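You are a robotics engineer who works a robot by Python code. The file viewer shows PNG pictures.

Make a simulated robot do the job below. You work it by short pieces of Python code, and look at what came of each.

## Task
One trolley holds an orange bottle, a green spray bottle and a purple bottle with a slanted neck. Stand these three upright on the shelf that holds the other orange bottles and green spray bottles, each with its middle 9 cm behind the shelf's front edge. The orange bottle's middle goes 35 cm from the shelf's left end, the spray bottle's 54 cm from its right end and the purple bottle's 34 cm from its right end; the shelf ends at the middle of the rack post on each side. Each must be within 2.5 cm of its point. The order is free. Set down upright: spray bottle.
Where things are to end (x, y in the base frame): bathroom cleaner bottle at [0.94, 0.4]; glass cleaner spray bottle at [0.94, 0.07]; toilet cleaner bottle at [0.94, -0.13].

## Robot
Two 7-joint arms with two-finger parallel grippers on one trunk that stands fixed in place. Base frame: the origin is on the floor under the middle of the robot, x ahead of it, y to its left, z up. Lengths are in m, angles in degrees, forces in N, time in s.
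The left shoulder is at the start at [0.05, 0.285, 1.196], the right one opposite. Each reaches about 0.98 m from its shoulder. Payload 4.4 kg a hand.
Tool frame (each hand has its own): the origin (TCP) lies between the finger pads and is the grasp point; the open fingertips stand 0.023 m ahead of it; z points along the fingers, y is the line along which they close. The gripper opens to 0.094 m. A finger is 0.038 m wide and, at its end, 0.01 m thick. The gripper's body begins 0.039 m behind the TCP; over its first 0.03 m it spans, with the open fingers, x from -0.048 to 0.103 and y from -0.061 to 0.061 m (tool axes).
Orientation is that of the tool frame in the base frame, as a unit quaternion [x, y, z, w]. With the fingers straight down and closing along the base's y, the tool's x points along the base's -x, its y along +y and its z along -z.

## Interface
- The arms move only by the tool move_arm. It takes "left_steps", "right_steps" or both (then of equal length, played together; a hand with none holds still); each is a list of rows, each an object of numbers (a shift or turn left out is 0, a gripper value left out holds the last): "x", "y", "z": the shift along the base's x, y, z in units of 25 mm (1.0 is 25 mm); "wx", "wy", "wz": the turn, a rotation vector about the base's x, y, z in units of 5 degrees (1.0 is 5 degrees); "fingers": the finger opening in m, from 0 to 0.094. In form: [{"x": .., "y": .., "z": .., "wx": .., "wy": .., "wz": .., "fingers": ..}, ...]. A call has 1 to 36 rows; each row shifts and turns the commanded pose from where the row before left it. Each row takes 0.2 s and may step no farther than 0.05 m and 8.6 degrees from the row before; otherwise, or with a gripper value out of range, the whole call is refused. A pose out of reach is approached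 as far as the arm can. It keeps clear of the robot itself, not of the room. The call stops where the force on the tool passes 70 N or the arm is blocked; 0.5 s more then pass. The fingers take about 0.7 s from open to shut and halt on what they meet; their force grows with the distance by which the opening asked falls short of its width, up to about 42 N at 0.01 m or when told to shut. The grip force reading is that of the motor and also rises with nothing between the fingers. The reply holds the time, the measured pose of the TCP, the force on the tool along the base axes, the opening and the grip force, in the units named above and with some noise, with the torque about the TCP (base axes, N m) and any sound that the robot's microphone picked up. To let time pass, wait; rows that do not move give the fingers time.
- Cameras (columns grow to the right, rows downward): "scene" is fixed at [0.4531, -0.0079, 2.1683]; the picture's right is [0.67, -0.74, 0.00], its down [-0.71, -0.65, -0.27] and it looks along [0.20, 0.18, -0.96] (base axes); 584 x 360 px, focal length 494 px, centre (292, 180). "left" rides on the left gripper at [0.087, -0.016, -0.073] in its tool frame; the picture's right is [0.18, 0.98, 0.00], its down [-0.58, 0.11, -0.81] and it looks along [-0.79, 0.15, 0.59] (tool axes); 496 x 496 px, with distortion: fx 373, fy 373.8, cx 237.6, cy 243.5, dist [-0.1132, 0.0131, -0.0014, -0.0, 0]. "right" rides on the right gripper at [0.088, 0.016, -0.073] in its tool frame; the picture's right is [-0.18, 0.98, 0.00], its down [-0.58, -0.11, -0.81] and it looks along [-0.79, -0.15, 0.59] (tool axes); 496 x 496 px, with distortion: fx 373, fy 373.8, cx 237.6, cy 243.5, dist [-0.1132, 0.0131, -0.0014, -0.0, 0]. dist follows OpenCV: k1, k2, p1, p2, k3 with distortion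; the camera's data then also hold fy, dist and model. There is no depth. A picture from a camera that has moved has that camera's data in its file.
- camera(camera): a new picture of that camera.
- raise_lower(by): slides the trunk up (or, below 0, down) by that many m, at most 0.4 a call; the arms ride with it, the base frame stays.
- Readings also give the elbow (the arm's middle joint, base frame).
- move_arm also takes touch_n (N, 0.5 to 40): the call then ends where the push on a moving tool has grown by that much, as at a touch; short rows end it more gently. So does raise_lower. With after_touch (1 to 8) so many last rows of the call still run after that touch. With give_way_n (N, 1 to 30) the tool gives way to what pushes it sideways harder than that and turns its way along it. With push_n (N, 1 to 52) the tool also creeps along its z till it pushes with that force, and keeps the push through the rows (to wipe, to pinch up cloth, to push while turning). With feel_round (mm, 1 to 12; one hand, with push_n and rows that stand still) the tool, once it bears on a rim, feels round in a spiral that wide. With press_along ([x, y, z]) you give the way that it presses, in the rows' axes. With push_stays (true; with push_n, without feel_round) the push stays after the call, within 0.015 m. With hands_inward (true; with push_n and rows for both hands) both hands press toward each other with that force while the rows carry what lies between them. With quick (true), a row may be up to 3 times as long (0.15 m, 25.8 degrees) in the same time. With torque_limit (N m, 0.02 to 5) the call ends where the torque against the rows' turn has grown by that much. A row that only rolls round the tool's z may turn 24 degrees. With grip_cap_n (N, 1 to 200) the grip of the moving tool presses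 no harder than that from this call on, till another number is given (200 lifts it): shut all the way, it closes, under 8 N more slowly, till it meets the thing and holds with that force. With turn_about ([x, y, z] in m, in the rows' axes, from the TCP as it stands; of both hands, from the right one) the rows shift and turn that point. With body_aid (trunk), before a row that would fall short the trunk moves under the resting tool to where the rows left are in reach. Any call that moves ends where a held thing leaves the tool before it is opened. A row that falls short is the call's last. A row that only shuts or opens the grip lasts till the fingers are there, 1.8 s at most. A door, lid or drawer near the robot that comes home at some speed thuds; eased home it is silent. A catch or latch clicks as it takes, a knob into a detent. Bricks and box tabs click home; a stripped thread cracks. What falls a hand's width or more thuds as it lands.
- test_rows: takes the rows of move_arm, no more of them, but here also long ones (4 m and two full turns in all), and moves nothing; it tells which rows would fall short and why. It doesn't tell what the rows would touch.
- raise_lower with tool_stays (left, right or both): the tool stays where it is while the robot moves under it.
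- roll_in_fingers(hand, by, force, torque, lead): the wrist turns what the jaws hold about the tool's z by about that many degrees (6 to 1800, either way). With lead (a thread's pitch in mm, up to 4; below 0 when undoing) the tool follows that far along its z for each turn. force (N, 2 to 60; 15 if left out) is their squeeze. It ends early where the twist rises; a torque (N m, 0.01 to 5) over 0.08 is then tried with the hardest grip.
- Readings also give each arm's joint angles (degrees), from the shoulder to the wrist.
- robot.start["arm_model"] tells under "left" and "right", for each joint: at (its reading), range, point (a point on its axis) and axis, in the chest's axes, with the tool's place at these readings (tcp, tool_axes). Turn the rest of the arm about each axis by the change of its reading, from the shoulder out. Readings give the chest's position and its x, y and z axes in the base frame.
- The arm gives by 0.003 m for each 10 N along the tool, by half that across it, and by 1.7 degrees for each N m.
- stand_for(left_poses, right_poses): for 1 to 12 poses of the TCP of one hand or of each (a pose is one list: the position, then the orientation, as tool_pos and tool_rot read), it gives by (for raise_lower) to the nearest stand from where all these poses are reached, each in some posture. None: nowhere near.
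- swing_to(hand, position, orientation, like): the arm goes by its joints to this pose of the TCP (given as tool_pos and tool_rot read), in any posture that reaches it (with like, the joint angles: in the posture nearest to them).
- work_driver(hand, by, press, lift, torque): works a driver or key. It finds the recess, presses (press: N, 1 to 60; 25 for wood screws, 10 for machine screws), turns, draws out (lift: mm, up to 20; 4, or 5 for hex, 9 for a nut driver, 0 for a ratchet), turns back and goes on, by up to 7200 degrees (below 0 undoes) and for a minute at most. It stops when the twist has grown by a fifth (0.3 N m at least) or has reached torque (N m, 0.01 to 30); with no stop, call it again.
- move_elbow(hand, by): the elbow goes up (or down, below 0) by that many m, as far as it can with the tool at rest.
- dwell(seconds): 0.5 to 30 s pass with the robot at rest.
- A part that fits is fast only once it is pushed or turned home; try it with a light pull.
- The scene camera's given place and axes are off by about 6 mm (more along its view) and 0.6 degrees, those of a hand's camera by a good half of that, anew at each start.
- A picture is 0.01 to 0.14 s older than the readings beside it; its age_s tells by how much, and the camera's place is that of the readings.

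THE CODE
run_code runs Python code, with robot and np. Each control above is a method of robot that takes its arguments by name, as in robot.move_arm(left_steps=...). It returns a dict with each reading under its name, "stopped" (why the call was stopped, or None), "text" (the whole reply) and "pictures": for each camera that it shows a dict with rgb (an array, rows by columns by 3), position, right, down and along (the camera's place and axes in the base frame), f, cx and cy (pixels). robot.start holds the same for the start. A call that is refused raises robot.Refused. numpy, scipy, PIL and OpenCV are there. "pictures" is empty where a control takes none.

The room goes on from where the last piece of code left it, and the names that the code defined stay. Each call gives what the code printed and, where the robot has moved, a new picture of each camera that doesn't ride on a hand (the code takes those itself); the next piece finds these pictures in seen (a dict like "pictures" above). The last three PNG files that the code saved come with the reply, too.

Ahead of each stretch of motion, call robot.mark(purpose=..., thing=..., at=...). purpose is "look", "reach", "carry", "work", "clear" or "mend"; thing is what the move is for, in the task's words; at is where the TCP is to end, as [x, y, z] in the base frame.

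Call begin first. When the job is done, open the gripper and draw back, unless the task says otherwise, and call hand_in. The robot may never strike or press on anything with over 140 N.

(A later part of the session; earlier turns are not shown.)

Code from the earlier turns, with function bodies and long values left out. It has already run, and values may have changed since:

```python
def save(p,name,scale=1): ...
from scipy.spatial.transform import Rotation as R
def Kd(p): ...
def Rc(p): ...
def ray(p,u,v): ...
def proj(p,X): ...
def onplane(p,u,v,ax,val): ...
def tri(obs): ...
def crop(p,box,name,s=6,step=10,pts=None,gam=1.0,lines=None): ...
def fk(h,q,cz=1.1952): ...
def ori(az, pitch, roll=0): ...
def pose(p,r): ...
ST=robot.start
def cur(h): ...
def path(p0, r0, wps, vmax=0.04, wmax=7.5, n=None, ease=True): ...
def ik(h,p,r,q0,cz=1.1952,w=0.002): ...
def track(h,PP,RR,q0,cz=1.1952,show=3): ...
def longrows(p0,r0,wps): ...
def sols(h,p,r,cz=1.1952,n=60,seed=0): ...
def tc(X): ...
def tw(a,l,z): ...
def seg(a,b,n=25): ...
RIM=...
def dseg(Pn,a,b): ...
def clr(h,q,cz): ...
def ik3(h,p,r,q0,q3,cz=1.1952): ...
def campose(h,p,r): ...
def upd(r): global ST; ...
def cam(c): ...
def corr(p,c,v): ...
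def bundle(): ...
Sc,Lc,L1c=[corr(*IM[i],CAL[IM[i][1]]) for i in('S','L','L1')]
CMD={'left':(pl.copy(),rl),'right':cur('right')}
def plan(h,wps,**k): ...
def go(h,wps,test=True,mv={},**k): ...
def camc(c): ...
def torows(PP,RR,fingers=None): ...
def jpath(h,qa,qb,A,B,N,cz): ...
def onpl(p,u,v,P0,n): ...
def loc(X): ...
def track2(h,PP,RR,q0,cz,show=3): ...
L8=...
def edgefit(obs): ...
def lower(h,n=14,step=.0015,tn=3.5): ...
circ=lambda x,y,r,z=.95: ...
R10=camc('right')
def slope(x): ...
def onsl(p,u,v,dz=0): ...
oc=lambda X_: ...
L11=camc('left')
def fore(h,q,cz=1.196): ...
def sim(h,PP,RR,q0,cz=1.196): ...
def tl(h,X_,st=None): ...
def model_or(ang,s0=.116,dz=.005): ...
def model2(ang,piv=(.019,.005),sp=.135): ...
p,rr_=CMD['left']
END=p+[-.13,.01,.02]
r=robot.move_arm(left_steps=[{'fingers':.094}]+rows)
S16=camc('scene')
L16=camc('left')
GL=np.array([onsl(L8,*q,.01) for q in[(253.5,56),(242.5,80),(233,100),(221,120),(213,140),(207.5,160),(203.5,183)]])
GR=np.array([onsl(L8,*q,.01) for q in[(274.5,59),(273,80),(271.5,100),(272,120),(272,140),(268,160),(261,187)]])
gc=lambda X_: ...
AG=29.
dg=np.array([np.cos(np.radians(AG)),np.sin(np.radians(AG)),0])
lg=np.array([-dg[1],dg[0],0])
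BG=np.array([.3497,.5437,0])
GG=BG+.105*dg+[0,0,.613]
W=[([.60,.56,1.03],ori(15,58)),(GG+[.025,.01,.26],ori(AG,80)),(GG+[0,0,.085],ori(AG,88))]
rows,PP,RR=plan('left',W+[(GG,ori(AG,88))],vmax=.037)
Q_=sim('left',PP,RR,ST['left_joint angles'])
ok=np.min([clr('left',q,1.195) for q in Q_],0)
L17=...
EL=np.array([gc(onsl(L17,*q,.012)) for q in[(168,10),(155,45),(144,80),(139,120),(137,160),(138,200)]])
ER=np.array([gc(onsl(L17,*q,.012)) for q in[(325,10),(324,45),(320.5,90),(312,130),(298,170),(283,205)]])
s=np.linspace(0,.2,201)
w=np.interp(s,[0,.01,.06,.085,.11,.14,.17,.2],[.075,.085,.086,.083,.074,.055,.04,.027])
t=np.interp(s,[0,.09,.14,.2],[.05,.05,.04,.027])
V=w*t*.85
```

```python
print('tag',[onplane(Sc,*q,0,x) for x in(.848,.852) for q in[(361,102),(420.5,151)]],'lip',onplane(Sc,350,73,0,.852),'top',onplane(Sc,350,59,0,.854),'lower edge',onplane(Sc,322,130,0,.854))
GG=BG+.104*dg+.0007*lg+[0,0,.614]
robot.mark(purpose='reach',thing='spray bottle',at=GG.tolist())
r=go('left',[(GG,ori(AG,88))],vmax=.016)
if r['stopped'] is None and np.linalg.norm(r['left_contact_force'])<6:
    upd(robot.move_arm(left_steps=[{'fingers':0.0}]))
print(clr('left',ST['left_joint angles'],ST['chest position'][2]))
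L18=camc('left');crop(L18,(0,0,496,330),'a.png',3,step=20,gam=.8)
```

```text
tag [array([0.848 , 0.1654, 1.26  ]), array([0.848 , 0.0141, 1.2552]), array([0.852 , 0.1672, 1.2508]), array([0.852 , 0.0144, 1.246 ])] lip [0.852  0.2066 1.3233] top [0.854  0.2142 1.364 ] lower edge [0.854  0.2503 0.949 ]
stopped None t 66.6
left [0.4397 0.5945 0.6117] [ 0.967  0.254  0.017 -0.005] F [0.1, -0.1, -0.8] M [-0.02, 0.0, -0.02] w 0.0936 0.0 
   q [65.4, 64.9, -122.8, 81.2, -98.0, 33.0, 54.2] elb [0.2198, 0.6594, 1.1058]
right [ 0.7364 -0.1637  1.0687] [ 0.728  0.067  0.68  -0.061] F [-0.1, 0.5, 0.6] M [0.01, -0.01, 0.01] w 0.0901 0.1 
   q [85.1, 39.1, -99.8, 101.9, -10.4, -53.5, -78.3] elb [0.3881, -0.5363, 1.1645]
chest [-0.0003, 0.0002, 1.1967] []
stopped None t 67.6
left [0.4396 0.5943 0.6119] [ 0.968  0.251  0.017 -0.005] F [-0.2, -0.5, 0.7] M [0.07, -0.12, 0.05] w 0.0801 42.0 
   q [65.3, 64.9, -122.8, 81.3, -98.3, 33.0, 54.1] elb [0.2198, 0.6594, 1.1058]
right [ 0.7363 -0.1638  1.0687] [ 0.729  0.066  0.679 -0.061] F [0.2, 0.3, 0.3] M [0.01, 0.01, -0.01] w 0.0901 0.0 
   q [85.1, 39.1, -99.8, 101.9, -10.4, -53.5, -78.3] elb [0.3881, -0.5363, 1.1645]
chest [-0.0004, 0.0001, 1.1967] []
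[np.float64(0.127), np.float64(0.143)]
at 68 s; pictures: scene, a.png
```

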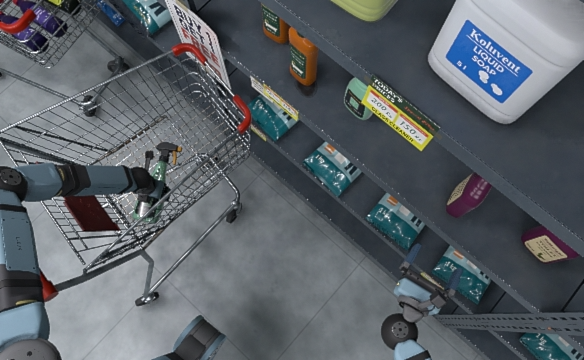

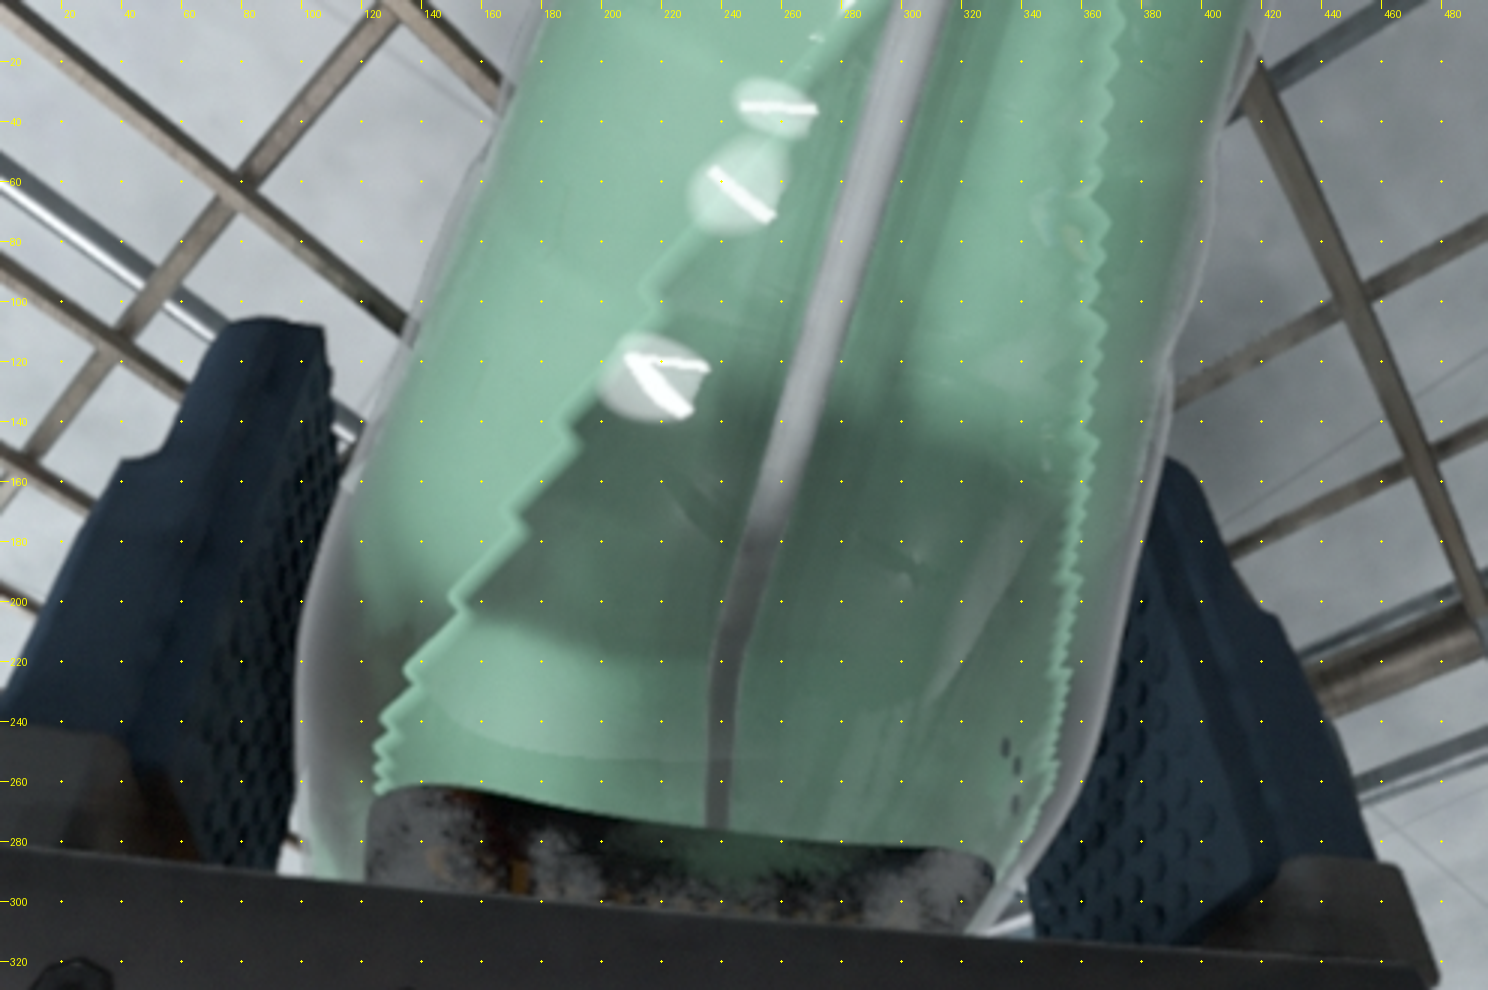

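```python
robot.mark(purpose='carry',thing='spray bottle',at=[.935,.07,1.055])
go('left',[(GG+[.006,.006,.11],ori(AG,88))],vmax=.024)
print('torque about tool y',R.from_quat(ST['left_tool_rot']).inv().apply(ST['left_moment']))
L19=camc('left');crop(L19,(0,0,496,330),'a.png',3,step=20,gam=.8)
S19=camc('scene');crop(S19,(90,90,210,230),'b.png',7,gam=.8)
```

```text
stopped None t 69.3
left [0.4472 0.5995 0.7219] [ 0.967  0.253  0.016 -0.004] F [-0.1, 0.9, -5.9] M [0.08, -0.07, 0.02] w 0.0801 42.1 
   q [78.1, 75.9, -121.9, 94.1, -99.9, 45.9, 52.8] elb [0.162, 0.6901, 1.1604]
right [ 0.7368 -0.1633  1.0684] [ 0.728  0.066  0.679 -0.06 ] F [0.6, -0.2, -0.5] M [0.01, 0.06, 0.01] w 0.0901 0.0 
   q [85.4, 39.1, -99.8, 102.0, -9.9, -53.5, -78.6] elb [0.388, -0.5344, 1.1612]
chest [0.0001, 0.0011, 1.1933] []
torque about tool y [ 0.0361  0.1002 -0.0188]
at 69 s; pictures: scene, a.png, b.png
```

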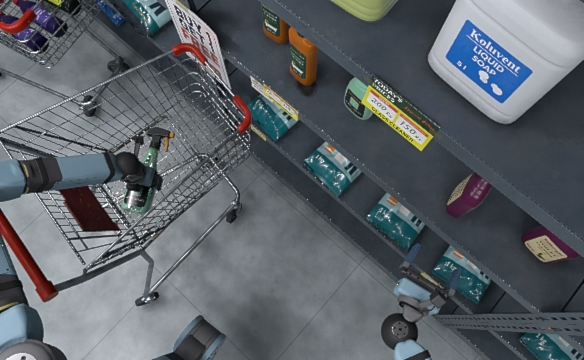

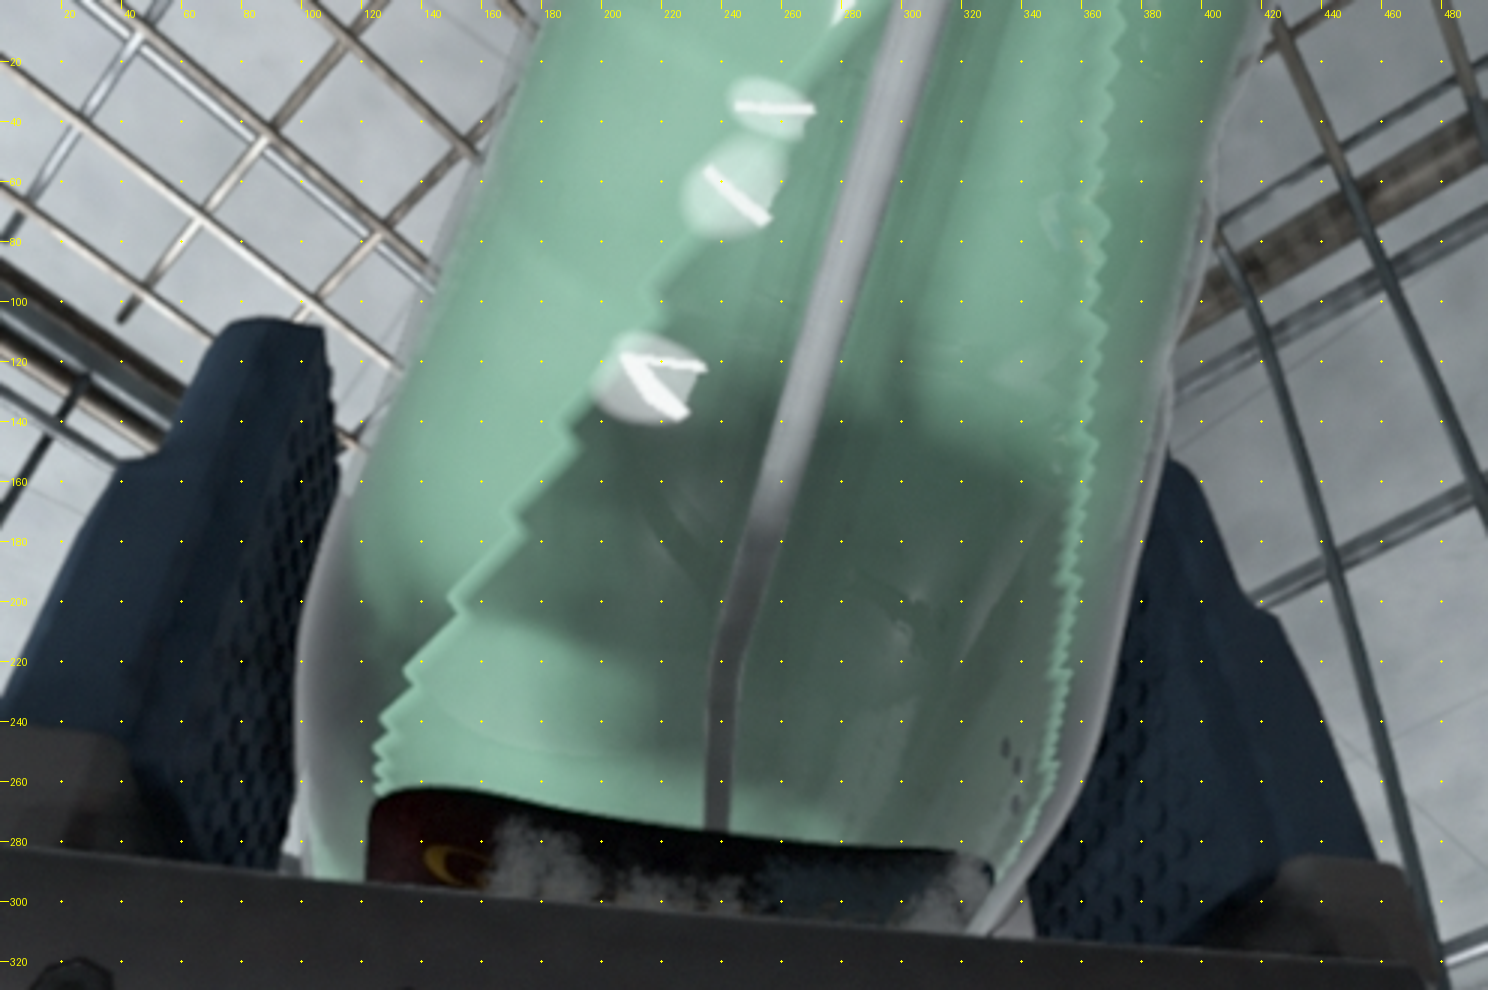

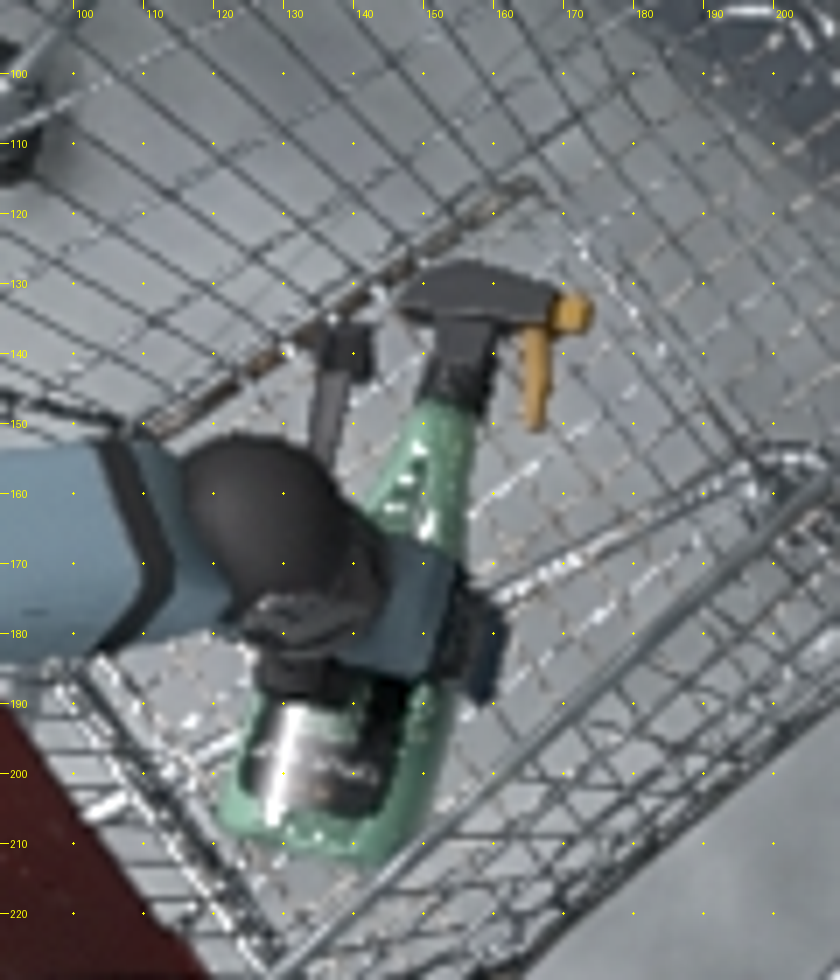

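```python
print('green behind',onplane(R10,55,27,2,.952),onplane(R10,145,6,2,.952))
W1=[([.47,.60,.86],ori(18,72)),([.54,.57,1.0],ori(-12,42)),([.62,.46,1.07],ori(-35,15)),([.70,.22,1.07],ori(-20,14)),([.76,.075,1.057],ori(0,14))]
W2=[([.815,.07,1.058],ori(0,14)),([.848,.07,1.077],ori(0,13)),([.90,.07,1.075],ori(0,4)),([.935,.07,1.064],ori(0,0))]
for pm in(11,15,19):
    W1[2]=([.62,.46,1.07],ori(-35,pm))
    rows,PP,RR=plan('left',W1+W2,vmax=.033);Q_=sim('left',PP,RR,ST['left_joint angles'],1.196);print(pm,len(rows),np.min([clr('left',q,1.196) for q in Q_],0),np.abs(np.diff(Q_,axis=0)).max(0).round(0))
    for i in range(8,len(Q_),2): print('   ',PP[i].round(2),Q_[i].round(0),fk('left',Q_[i])[2][3].round(2))
W1[2]=([.62,.46,1.07],ori(-35,15))
rows,PP,RR=plan('left',W1,vmax=.033)
pts=np.array([[-.104,y,z] for y in(-.044,.044) for z in(-.02,.03)]+[[.17,y,.005] for y in(-.04,.05)])
print('bottle-rim',[round(min(np.linalg.norm(RIM-x,axis=1).min() for x in PP[i]+RR[i].apply(pts)),3) for i in range(len(PP))])
```

```text
green behind [1.1548 0.205  0.952 ] [1.1725 0.0632 0.952 ]
11 34 [0.133 0.137] [17.  7. 17. 10. 31.  7. 34.]
    [0.51 0.59 0.95] [  94.   93. -110.  113. -112.   41.   29.] [0.04 0.71 1.19]
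    [0.54 0.57 0.99] [  95.   93. -108.  112. -107.   33.   16.] [0.04 0.71 1.19]
    [0.57 0.54 1.03] [  96.   91. -108.  110.  -92.   21.   -1.] [0.06 0.71 1.19]
    [0.6  0.5  1.06] [  93.   86. -104.  109.  -59.   11.  -35.] [0.1  0.7  1.19]
    [0.63 0.45 1.07] [ 70.  81. -81. 107. -22.   7. -75.] [0.13 0.7  1.17]
    [0.65 0.39 1.07] [  95.   73. -109.  110.  -19.   -7.  -73.] [0.19 0.68 1.2 ]
    [0.67 0.32 1.07] [ 100.   64. -115.  111.  -11.  -20.  -76.] [0.25 0.66 1.22]
    [0.69 0.26 1.07] [ 101.   54. -117.  111.   -5.  -32.  -76.] [0.31 0.61 1.24]
    [0.71 0.19 1.07] [ 100.   43. -116.  107.    1.  -44.  -76.] [0.37 0.56 1.24]
    [0.73 0.12 1.06] [  98.   30. -114.  101.    7.  -58.  -74.] [0.42 0.48 1.24]
    [0.76 0.07 1.06] [  96.   21. -112.   92.   12.  -65.  -74.] [0.45 0.42 1.23]
    [0.83 0.07 1.06] [  95.   17. -112.   78.   14.  -57.  -77.] [0.46 0.39 1.22]
    [0.89 0.07 1.08] [  93.   12. -111.   64.    5.  -50.  -73.] [0.47 0.35 1.21]
    [0.94 0.07 1.06] [  88.    5. -112.   48.   -5.  -44.  -65.] [0.47 0.31 1.18]
15 34 [0.133 0.137] [20.  7. 24. 10. 25.  9. 27.]
    [0.51 0.59 0.95] [  93.   93. -110.  113. -112.   42.   30.] [0.04 0.71 1.19]
    [0.53 0.57 0.99] [  95.   93. -108.  112. -107.   33.   17.] [0.04 0.71 1.19]
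    [0.57 0.55 1.03] [  97.   91. -107.  110.  -93.   23.   -0.] [0.06 0.71 1.19]
    [0.6  0.49 1.06] [  94.   86. -105.  108.  -65.   13.  -29.] [0.1  0.7  1.19]
    [0.63 0.44 1.07] [ 86.  80. -98. 108. -44.   7. -51.] [0.14 0.69 1.19]
    [0.65 0.38 1.07] [ 115.   69. -132.  110.  -36.  -10.  -50.] [0.21 0.67 1.25]
    [0.67 0.32 1.07] [ 118.   57. -138.  111.  -24.  -24.  -52.] [0.27 0.63 1.29]
    [0.69 0.25 1.07] [ 117.   45. -138.  110.  -15.  -34.  -53.] [0.33 0.57 1.32]
    [0.71 0.19 1.07] [ 115.   34. -137.  107.   -3.  -45.  -53.] [0.38 0.51 1.34]
    [0.73 0.11 1.06] [ 112.   21. -134.  101.   10.  -56.  -55.] [0.42 0.42 1.33]
    [0.76 0.07 1.06] [ 110.   13. -132.   91.   19.  -61.  -57.] [0.44 0.36 1.32]
    [0.83 0.07 1.06] [ 107.    9. -132.   78.   21.  -52.  -60.] [0.45 0.34 1.3 ]
    [0.89 0.07 1.08] [ 102.    6. -132.   64.   14.  -48.  -57.] [0.46 0.31 1.27]
    [0.94 0.07 1.06] [  96.    1. -132.   48.    5.  -44.  -52.] [0.47 0.28 1.22]
19 34 [0.113 0.043] [50. 28. 67. 10. 43. 11. 60.]
    [0.51 0.59 0.95] [  93.   93. -110.  113. -113.   42.   30.] [0.04 0.71 1.19]
    [0.53 0.57 0.99] [  95.   93. -108.  112. -107.   33.   17.] [0.04 0.71 1.19]
    [0.57 0.55 1.03] [  97.   91. -107.  110.  -93.   25.    0.] [0.06 0.71 1.19]
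    [0.6  0.49 1.06] [  96.   85. -105.  108.  -71.   17.  -22.] [0.1 0.7 1.2]
    [0.63 0.44 1.07] [  94.   79. -105.  108.  -63.    9.  -31.] [0.15 0.69 1.2 ]
    [0.65 0.38 1.07] [  77.   73.  -86.  110. -131.   13.   36.] [0.19 0.68 1.16]
    [0.67 0.31 1.07] [  67.   64.  -73.  111. -152.   25.   54.] [0.24 0.65 1.12]
    [0.69 0.25 1.07] [  64.   54.  -69.  110. -162.   36.   60.] [0.29 0.62 1.09]
    [0.71 0.19 1.07] [  37.   24.  -29.  107. -163.   54.   23.] [0.3  0.45 0.9 ]
    [0.73 0.11 1.06] [ 121.   11. -146.  100. -163.   53.  137.] [0.41 0.35 1.39]
    [0.76 0.07 1.06] [ 117.    4. -145.   91. -156.   56.  136.] [0.43 0.3  1.37]
    [0.83 0.07 1.06] [ 114.    2. -145.   78. -154.   48.  133.] [0.44 0.29 1.35]
    [0.89 0.07 1.08] [ 108.   -1. -146.   64. -161.   46.  135.] [0.45 0.27 1.31]
    [0.94 0.07 1.06] [ 100.   -4. -146.   47. -163.   42.  134.] [0.46 0.24 1.25]
bottle-rim [np.float64(0.129), np.float64(0.116), np.float64(0.094), np.float64(0.077), np.float64(0.066), np.float64(0.066), np.float64(0.073), np.float64(0.081), np.float64(0.082), np.float64(0.085), np.float64(0.089), np.float64(0.09), np.float64(0.089), np.float64(0.091), np.float64(0.098), np.float64(0.106), np.float64(0.104), np.float64(0.102), np.float64(0.108), np.float64(0.122), np.float64(0.14), np.float64(0.161), np.float64(0.185), np.float64(0.211), np.float64(0.239), np.float64(0.266), np.float64(0.295), np.float64(0.323), np.float64(0.337)]
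at 69 s; pictures: none, as the robot has not moved
```

```python
W1=[([.47,.605,.86],ori(18,72)),([.535,.575,1.0],ori(-12,42)),([.615,.47,1.075],ori(-34,12))]
go('left',W1,vmax=.033)
print(clr('left',ST['left_joint angles'],ST['chest position'][2]),fore('left',ST['left_joint angles']))
L20=camc('left');crop(L20,(0,0,496,330),'a.png',3,step=20,gam=.8)
for pm in(9,11,13):
    W1b=[([.67,.31,1.075],ori(-30,pm)),([.72,.16,1.065],ori(-12,13)),([.765,.072,1.057],ori(0,14))]
    rows,PP,RR=plan('left',W1b+W2,vmax=.033);Q_=sim('left',PP,RR,ST['left_joint angles'],ST['chest position'][2]);print(pm,len(rows),np.min([clr('left',q,1.196) for q in Q_],0),np.abs(np.diff(Q_,axis=0)).max(0).round(0))
    for i in range(0,len(Q_),3): print('   ',PP[i].round(2),Q_[i].round(0),fk('left',Q_[i])[2][3].round(2))
```

```text
stopped None t 73.0
left [0.6147 0.4679 1.0725] [ 0.746 -0.222  0.6    0.185] F [-0.1, -0.3, -6.2] M [-0.01, -0.03, 0.0] w 0.0801 41.9 
   q [75.4, 83.5, -86.2, 107.3, -20.9, 9.7, -75.2] elb [0.118, 0.7, 1.1767]
right [ 0.7366 -0.1635  1.0685] [ 0.729  0.066  0.679 -0.06 ] F [0.5, 0.1, 0.1] M [-0.03, 0.0, 0.0] w 0.0901 0.0 
   q [85.4, 39.1, -99.8, 102.0, -10.0, -53.5, -78.6] elb [0.388, -0.5344, 1.1612]
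chest [-0.0002, 0.001, 1.1933] []
[np.float64(0.178), np.float64(0.201)] [-24.  10.]
9 20 [0.18  0.202] [ 7.  6.  7. 10.  8.  8.  5.]
    [0.62 0.47 1.08] [ 74.  84. -85. 107. -19.  10. -77.] [0.12 0.7  1.18]
    [0.64 0.39 1.08] [  88.   75. -101.  110.  -23.   -3.  -71.] [0.17 0.69 1.19]
    [0.67 0.3  1.07] [  93.   64. -107.  110.  -17.  -18.  -73.] [0.25 0.65 1.2 ]
    [0.7  0.21 1.07] [  96.   48. -111.  109.   -3.  -41.  -77.] [0.34 0.59 1.22]
    [0.73 0.12 1.06] [  95.   31. -110.  100.    7.  -59.  -78.] [0.42 0.49 1.22]
    [0.8  0.07 1.06] [  93.   19. -108.   84.   12.  -61.  -79.] [0.45 0.41 1.21]
    [0.89 0.07 1.08] [  91.   12. -107.   63.    4.  -50.  -75.] [0.46 0.35 1.19]
11 20 [0.18  0.203] [ 9.  6. 10. 10.  8.  8.  5.]
    [0.62 0.47 1.08] [ 74.  84. -85. 107. -19.  10. -77.] [0.12 0.7  1.18]
    [0.64 0.39 1.08] [  94.   75. -107.  110.  -24.   -3.  -69.] [0.18 0.69 1.2 ]
    [0.67 0.3  1.07] [  99.   63. -114.  111.  -16.  -18.  -71.] [0.26 0.65 1.22]
    [0.7  0.21 1.07] [ 101.   47. -117.  109.   -3.  -41.  -73.] [0.35 0.58 1.24]
    [0.73 0.12 1.06] [  99.   30. -115.  100.    7.  -58.  -73.] [0.42 0.48 1.24]
    [0.8  0.07 1.06] [  96.   18. -113.   84.   14.  -60.  -75.] [0.45 0.4  1.23]
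    [0.89 0.07 1.08] [  93.   11. -112.   63.    6.  -50.  -72.] [0.47 0.35 1.21]
13 20 [0.18  0.203] [12.  6. 13. 10.  7.  8.  6.]
    [0.62 0.47 1.08] [ 74.  84. -85. 107. -19.  10. -77.] [0.12 0.7  1.18]
    [0.64 0.39 1.08] [  99.   75. -113.  110.  -25.   -3.  -66.] [0.18 0.69 1.21]
    [0.67 0.3  1.07] [ 106.   61. -121.  111.  -16.  -18.  -68.] [0.26 0.64 1.24]
    [0.7  0.21 1.07] [ 105.   45. -123.  109.   -4.  -41.  -69.] [0.35 0.57 1.27]
    [0.73 0.12 1.06] [ 103.   28. -120.  100.    8.  -58.  -69.] [0.42 0.47 1.27]
    [0.8  0.07 1.06] [  99.   17. -118.   84.   16.  -59.  -71.] [0.45 0.39 1.25]
    [0.89 0.07 1.08] [  96.   10. -117.   63.    8.  -49.  -68.] [0.47 0.34 1.23]
at 73 s; pictures: scene, a.png
```

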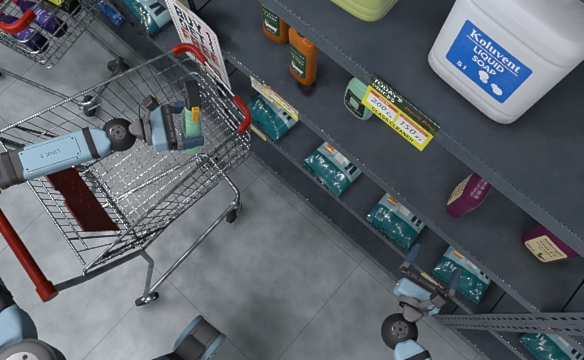

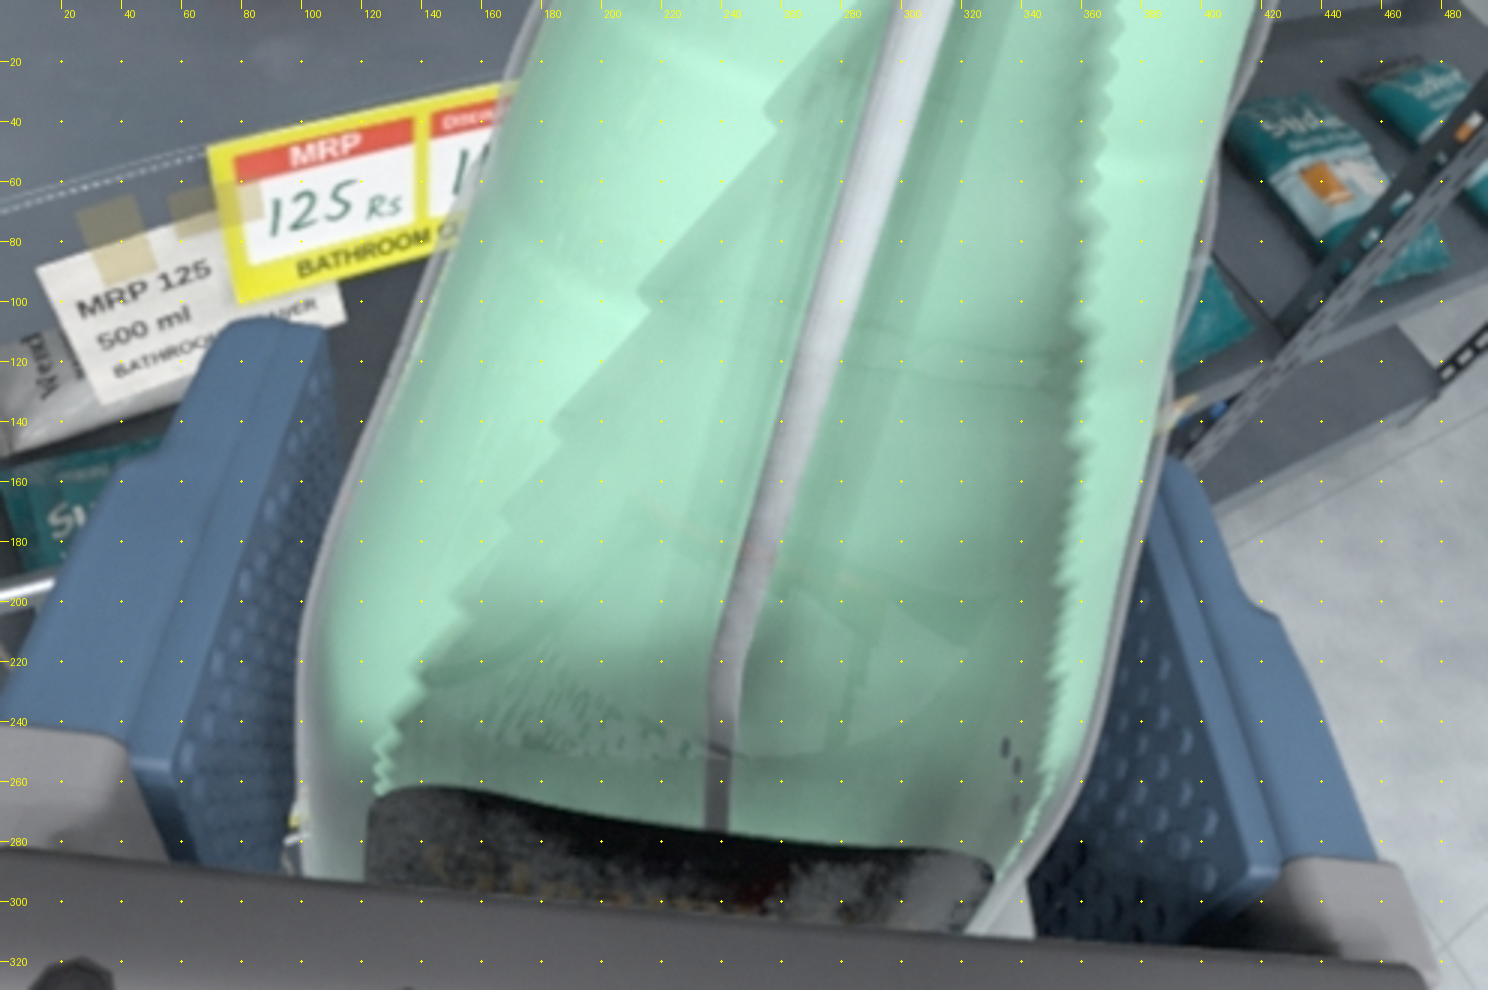

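```python
W1b=[([.67,.31,1.075],ori(-30,10)),([.72,.16,1.065],ori(-12,13)),([.765,.072,1.057],ori(0,14))]
go('left',W1b,vmax=.033)
S21=camc('scene');tp=np.array(ST['left_tool_pos']);Q=R.from_quat(ST['left_tool_rot']).as_matrix()
# features of the lying bottle carried into the tool frame at the grasp
tg=np.array([0.4396,0.5943,0.6119]);Qg=R.from_quat([0.968,0.251,0.017,-0.005])
FT={k:Qg.inv().apply(np.array(v)-tg) for k,v in {'ynoz':[.6001,.6327,.612],'trig':[.55,.6087,.609],'tail':[.5492,.6922,.613],'collar':[.5392,.6477,.61],'top':onsl(L1c,148,121,.009),'base':BG+[0,0,.606]}.items()}
for k,v in FT.items(): print(k,v,tp+Q@v)
crop(S21,(310,90,450,230),'a.png',9,gam=.8,pts=[tp+Q@v for v in FT.values()])
L21=camc('left');crop(L21,(0,0,496,330),'b.png',2,step=20,gam=.8)
```

```text
stopped None t 76.4
left [0.7647 0.0708 1.0553] [0.789 0.001 0.614 0.   ] F [-1.0, 0.5, -4.5] M [0.0, -0.06, 0.01] w 0.0801 41.6 
   q [98.5, 19.5, -114.8, 90.6, 14.3, -64.5, -72.3] elb [0.4504, 0.4085, 1.2421]
right [ 0.7367 -0.1639  1.0683] [ 0.728  0.065  0.68  -0.06 ] F [-0.5, 0.6, -0.9] M [0.01, 0.0, 0.01] w 0.0901 0.1 
   q [85.6, 39.2, -99.7, 102.1, -9.7, -53.5, -78.7] elb [0.3854, -0.5362, 1.1611]
chest [0.0001, -0.0003, 1.1902] []
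ynoz [0.1588 0.0444 0.0055] [0.8091 0.0266 1.208 ]
trig [0.1033 0.0411 0.0065] [0.7965 0.0299 1.1539]
tail [ 0.1433 -0.0323  0.004 ] [0.8037 0.1033 1.1932]
collar [0.1129 0.0017 0.0059] [0.7981 0.0693 1.1633]
top [0.1712 0.0079 0.0032] [0.8098 0.0632 1.2205]
base [-0.1033  0.0005  0.0022] [0.7415 0.0701 0.9546]
at 76 s; pictures: scene, a.png, b.png
```

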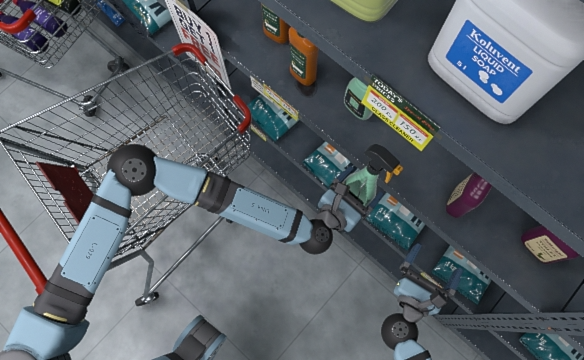

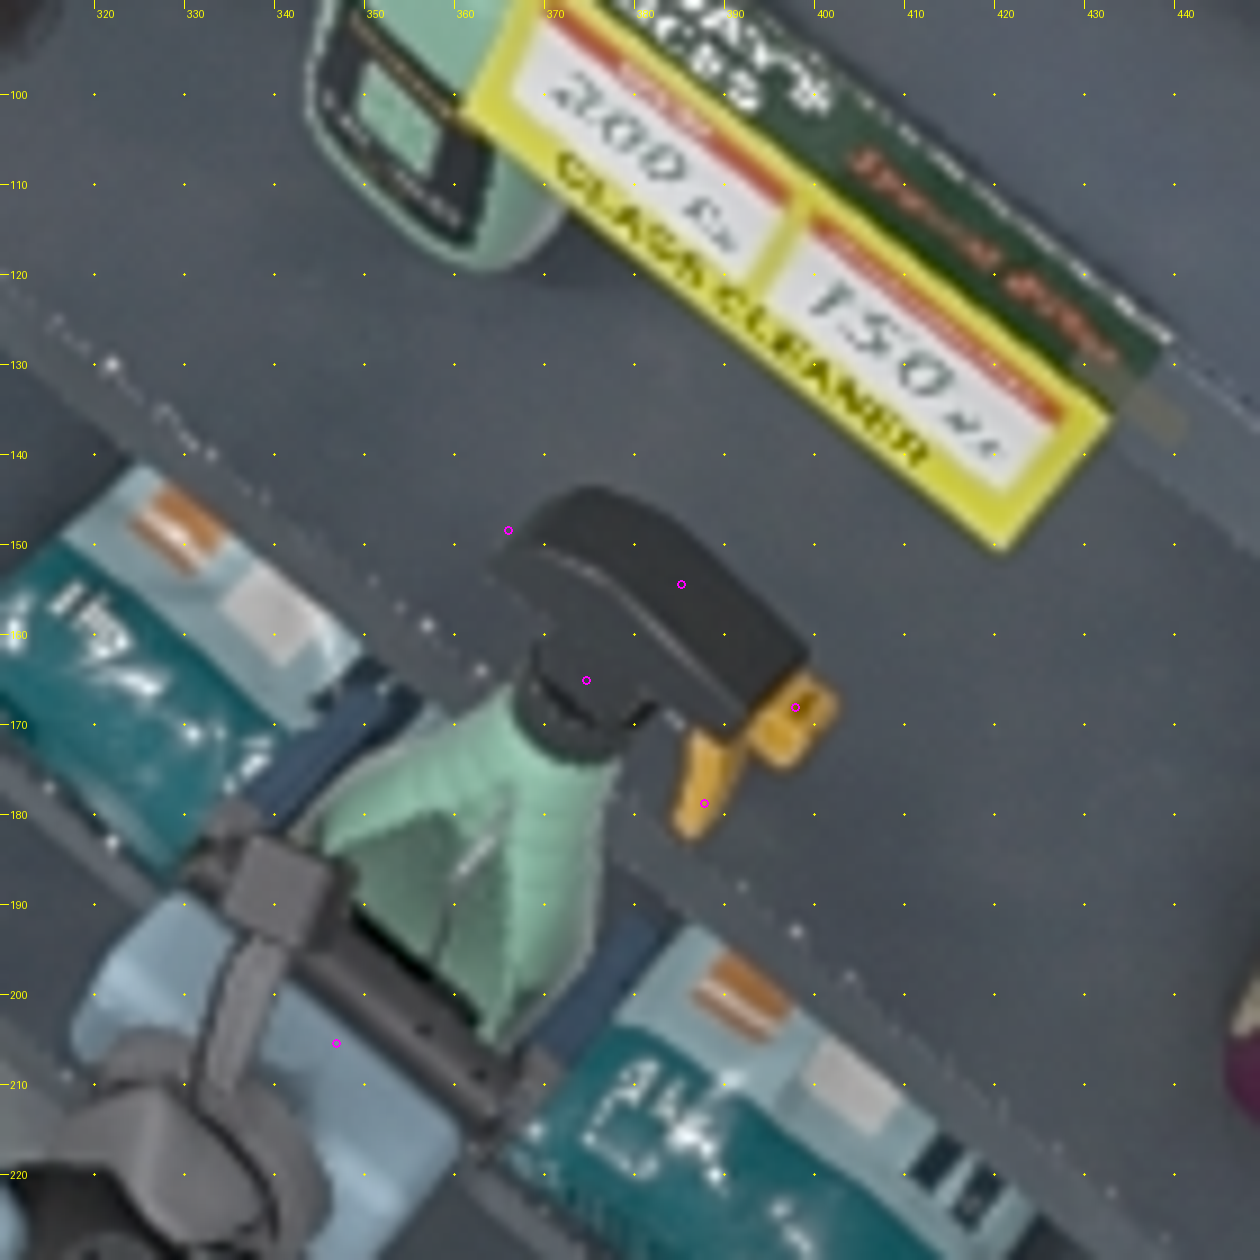

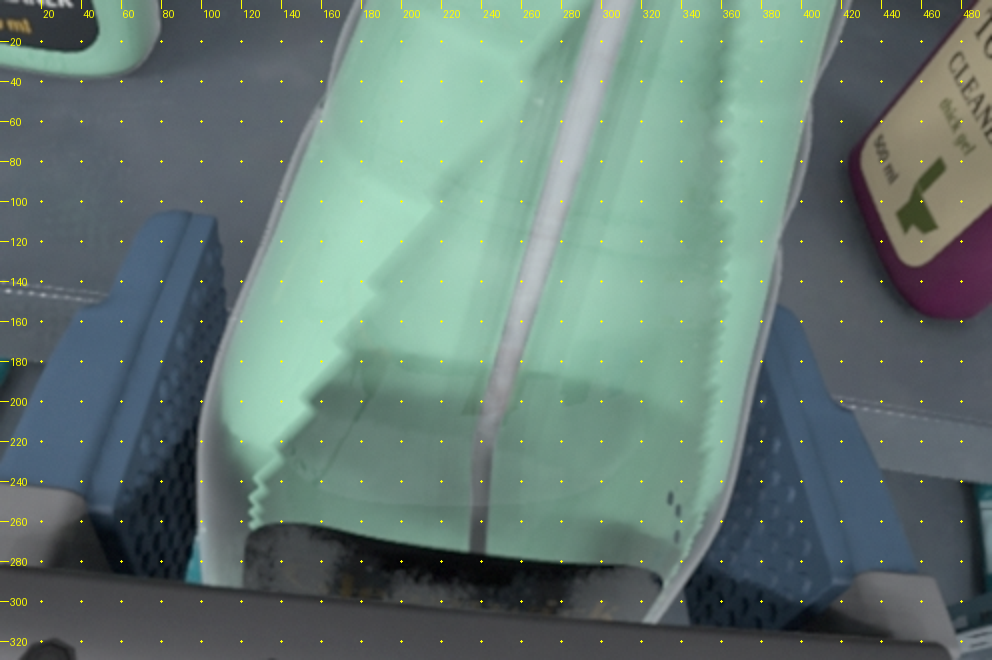

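```python
W2=[([.808,.071,1.060],ori(0,14)),([.838,.071,1.076],ori(0,13.5)),([.895,.071,1.077],ori(0,6)),([.939,.071,1.065],ori(0,1))]
rows,PP,RR=plan('left',W2,vmax=.016)
for p_,r_ in zip(PP,RR):
    print((p_+r_.apply([.172,0,-.012]))[[0,2]],(p_+r_.apply([-.104,0,.028]))[[0,2]])
robot.mark(purpose='carry',thing='spray bottle',at=[.939,.071,1.053])
r=go('left',W2,vmax=.016)
if r['stopped'] is None: r=lower('left',n=16,tn=4.5)
S22=camc('scene');crop(S22,(330,70,470,210),'a.png',8,gam=.8,lines=[circ(.94,.07,.025)])
L22=camc('left');crop(L22,(0,0,496,330),'b.png',2,step=20,gam=.8)
```

```text
[0.795  1.2268] [0.767  0.9493]
[0.8036 1.2269] [0.7756 0.9494]
[0.8187 1.2277] [0.7907 0.9503]
[0.8332 1.2292] [0.8052 0.9517]
[0.8464 1.2337] [0.8191 0.9561]
[0.8586 1.2431] [0.8324 0.9655]
[0.8696 1.2466] [0.8477 0.9686]
[0.8785 1.2478] [0.8661 0.9692]
[0.8878 1.2487] [0.885  0.9698]
[0.8971 1.2492] [0.9038 0.9704]
[0.9064 1.2488] [0.9218 0.9704]
[0.916  1.2455] [0.9393 0.9676]
[0.9254 1.2402] [0.9566 0.963 ]
[0.93   1.2372] [0.9652 0.9605]
stopped None t 79.5
left [0.94   0.0697 1.0628] [0.715 0.001 0.699 0.   ] F [0.6, -0.8, -5.6] M [0.0, 0.02, 0.0] w 0.0801 42.4 
   q [88.6, 4.5, -112.5, 46.2, -2.5, -42.1, -65.7] elb [0.4708, 0.3016, 1.1817]
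right [ 0.7369 -0.1637  1.0682] [ 0.729  0.066  0.679 -0.06 ] F [0.3, -0.1, -0.2] M [-0.01, -0.01, 0.0] w 0.0901 0.1 
   q [85.0, 39.1, -99.8, 101.8, -10.4, -53.5, -78.3] elb [0.3876, -0.5321, 1.1662]
chest [-0.0003, 0.0003, 1.1955] []
stopped stopped in row 10 (left hand): the force on the tool changed by as much as was asked; the commanded pose now lies on the row's line, as far along as the tool got t 82.0
left [0.9392 0.0714 1.0525] [0.713 0.003 0.701 0.001] F [-0.5, -0.7, -1.8] M [-0.1, -0.07, -0.02] w 0.0801 41.9 
   q [88.2, 4.2, -113.8, 45.6, -3.5, -42.4, -63.3] elb [0.4712, 0.2978, 1.1732]
right [ 0.7365 -0.1636  1.0684] [ 0.729  0.066  0.679 -0.06 ] F [-0.3, 0.8, 0.1] M [0.0, 0.04, 0.01] w 0.0901 0.0 
   q [85.1, 39.1, -99.8, 101.9, -10.3, -53.5, -78.4] elb [0.3891, -0.5361, 1.1608]
chest [0.0001, -0.0001, 1.1957] []
at 82 s; pictures: scene, a.png, b.png
```

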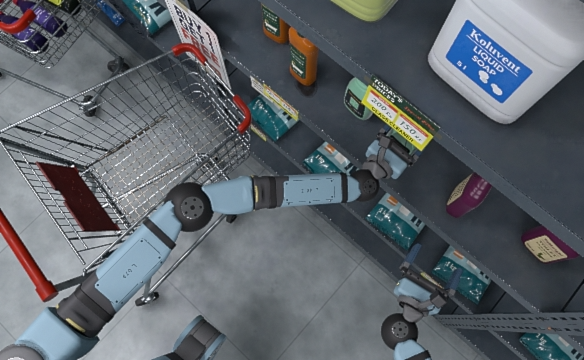

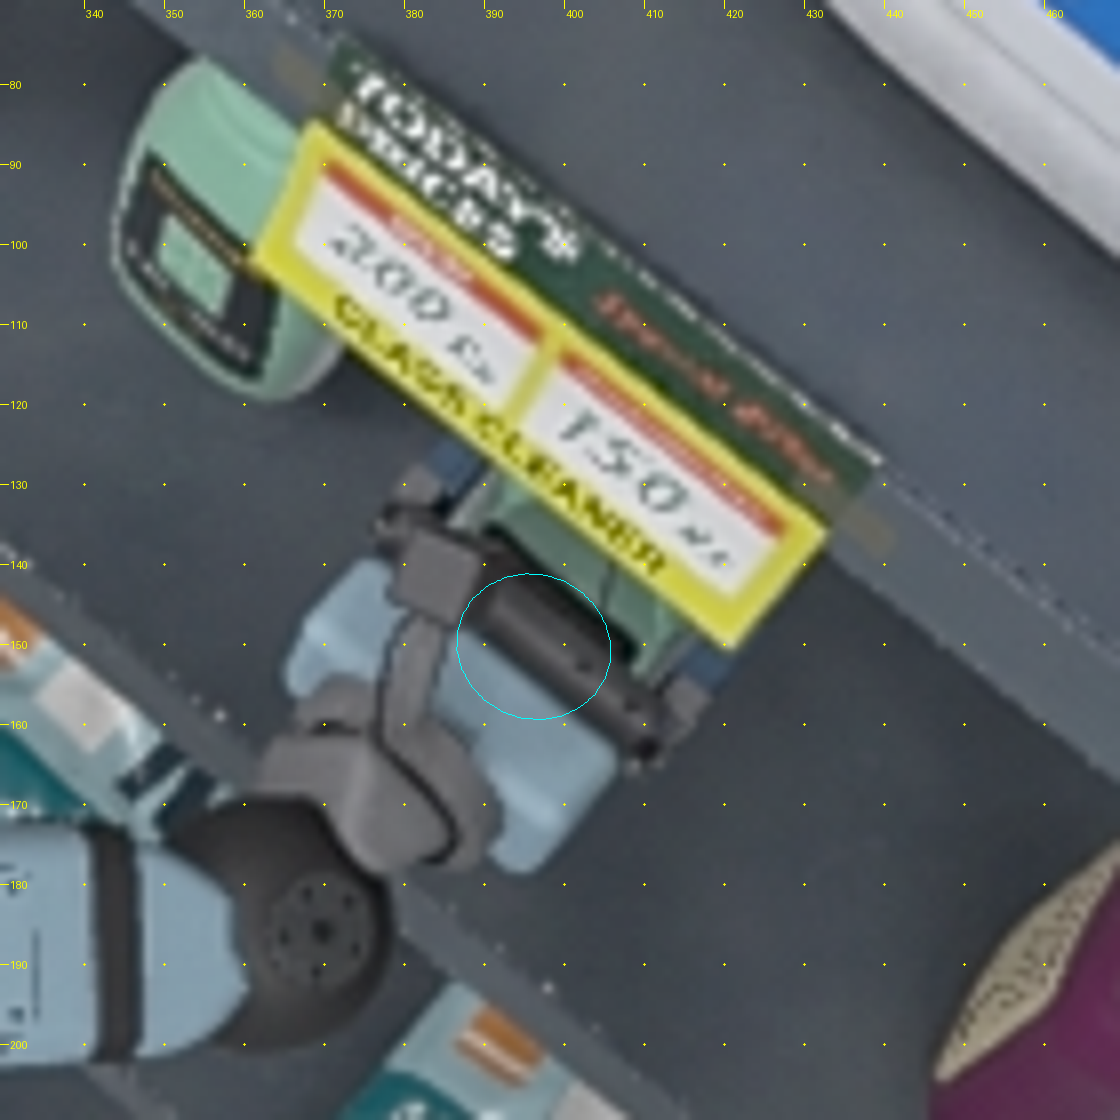

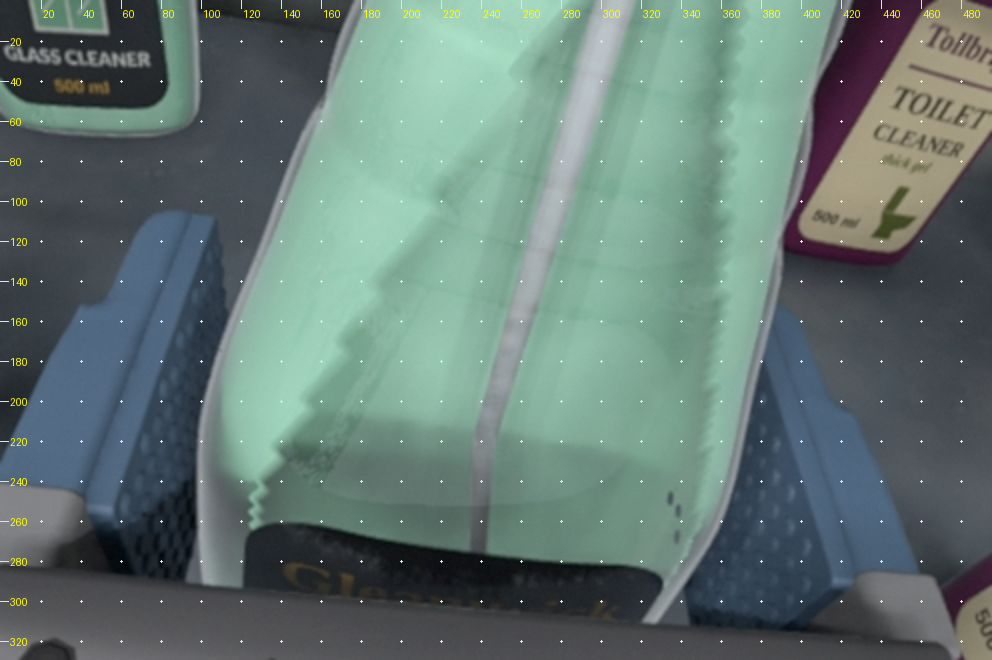

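```python
p,rr_=CMD['left'];END=p+[-.19,.02,.03]
robot.mark(purpose='clear',thing='spray bottle',at=END.tolist())
rows,PP,RR=plan('left',[(p+[-.07,0,.006],ori(0,1)),(END,ori(0,1))],vmax=.025)
r=robot.move_arm(left_steps=[{'fingers':.094}]+rows);upd(r);CMD['left']=(PP[-1],RR[-1])
S23=camc('scene');crop(S23,(240,0,584,280),'a.png',4,step=20,gam=.8,lines=[circ(.94,y,.025) for y in(.4,.07,-.13)])
L23=camc('left');crop(L23,(0,0,496,330),'b.png',3,step=20,gam=.8,lines=[circ(.94,y,.025) for y in(.07,-.13)])
R23=camc('right');crop(R23,(0,0,496,330),'c.png',3,step=20,gam=.8,lines=[circ(.94,y,.025) for y in(.07,-.13)])
```

```text
stopped None t 84.9
left [0.748  0.0907 1.0826] [ 0.716  0.     0.698 -0.001] F [-0.2, -0.1, 0.2] M [-0.03, -0.03, -0.03] w 0.094 0.0 
   q [96.2, 23.3, -113.7, 95.5, -2.2, -71.3, -67.7] elb [0.4412, 0.4357, 1.2302]
right [ 0.7364 -0.1637  1.0686] [ 0.729  0.066  0.679 -0.06 ] F [-0.2, 0.6, 1.4] M [0.01, 0.01, -0.01] w 0.0901 0.1 
   q [84.9, 39.0, -99.8, 101.8, -10.5, -53.5, -78.3] elb [0.3848, -0.5345, 1.1646]
chest [-0.0003, 0.0005, 1.1982] []
at 85 s; pictures: scene, a.png, b.png, c.png
```

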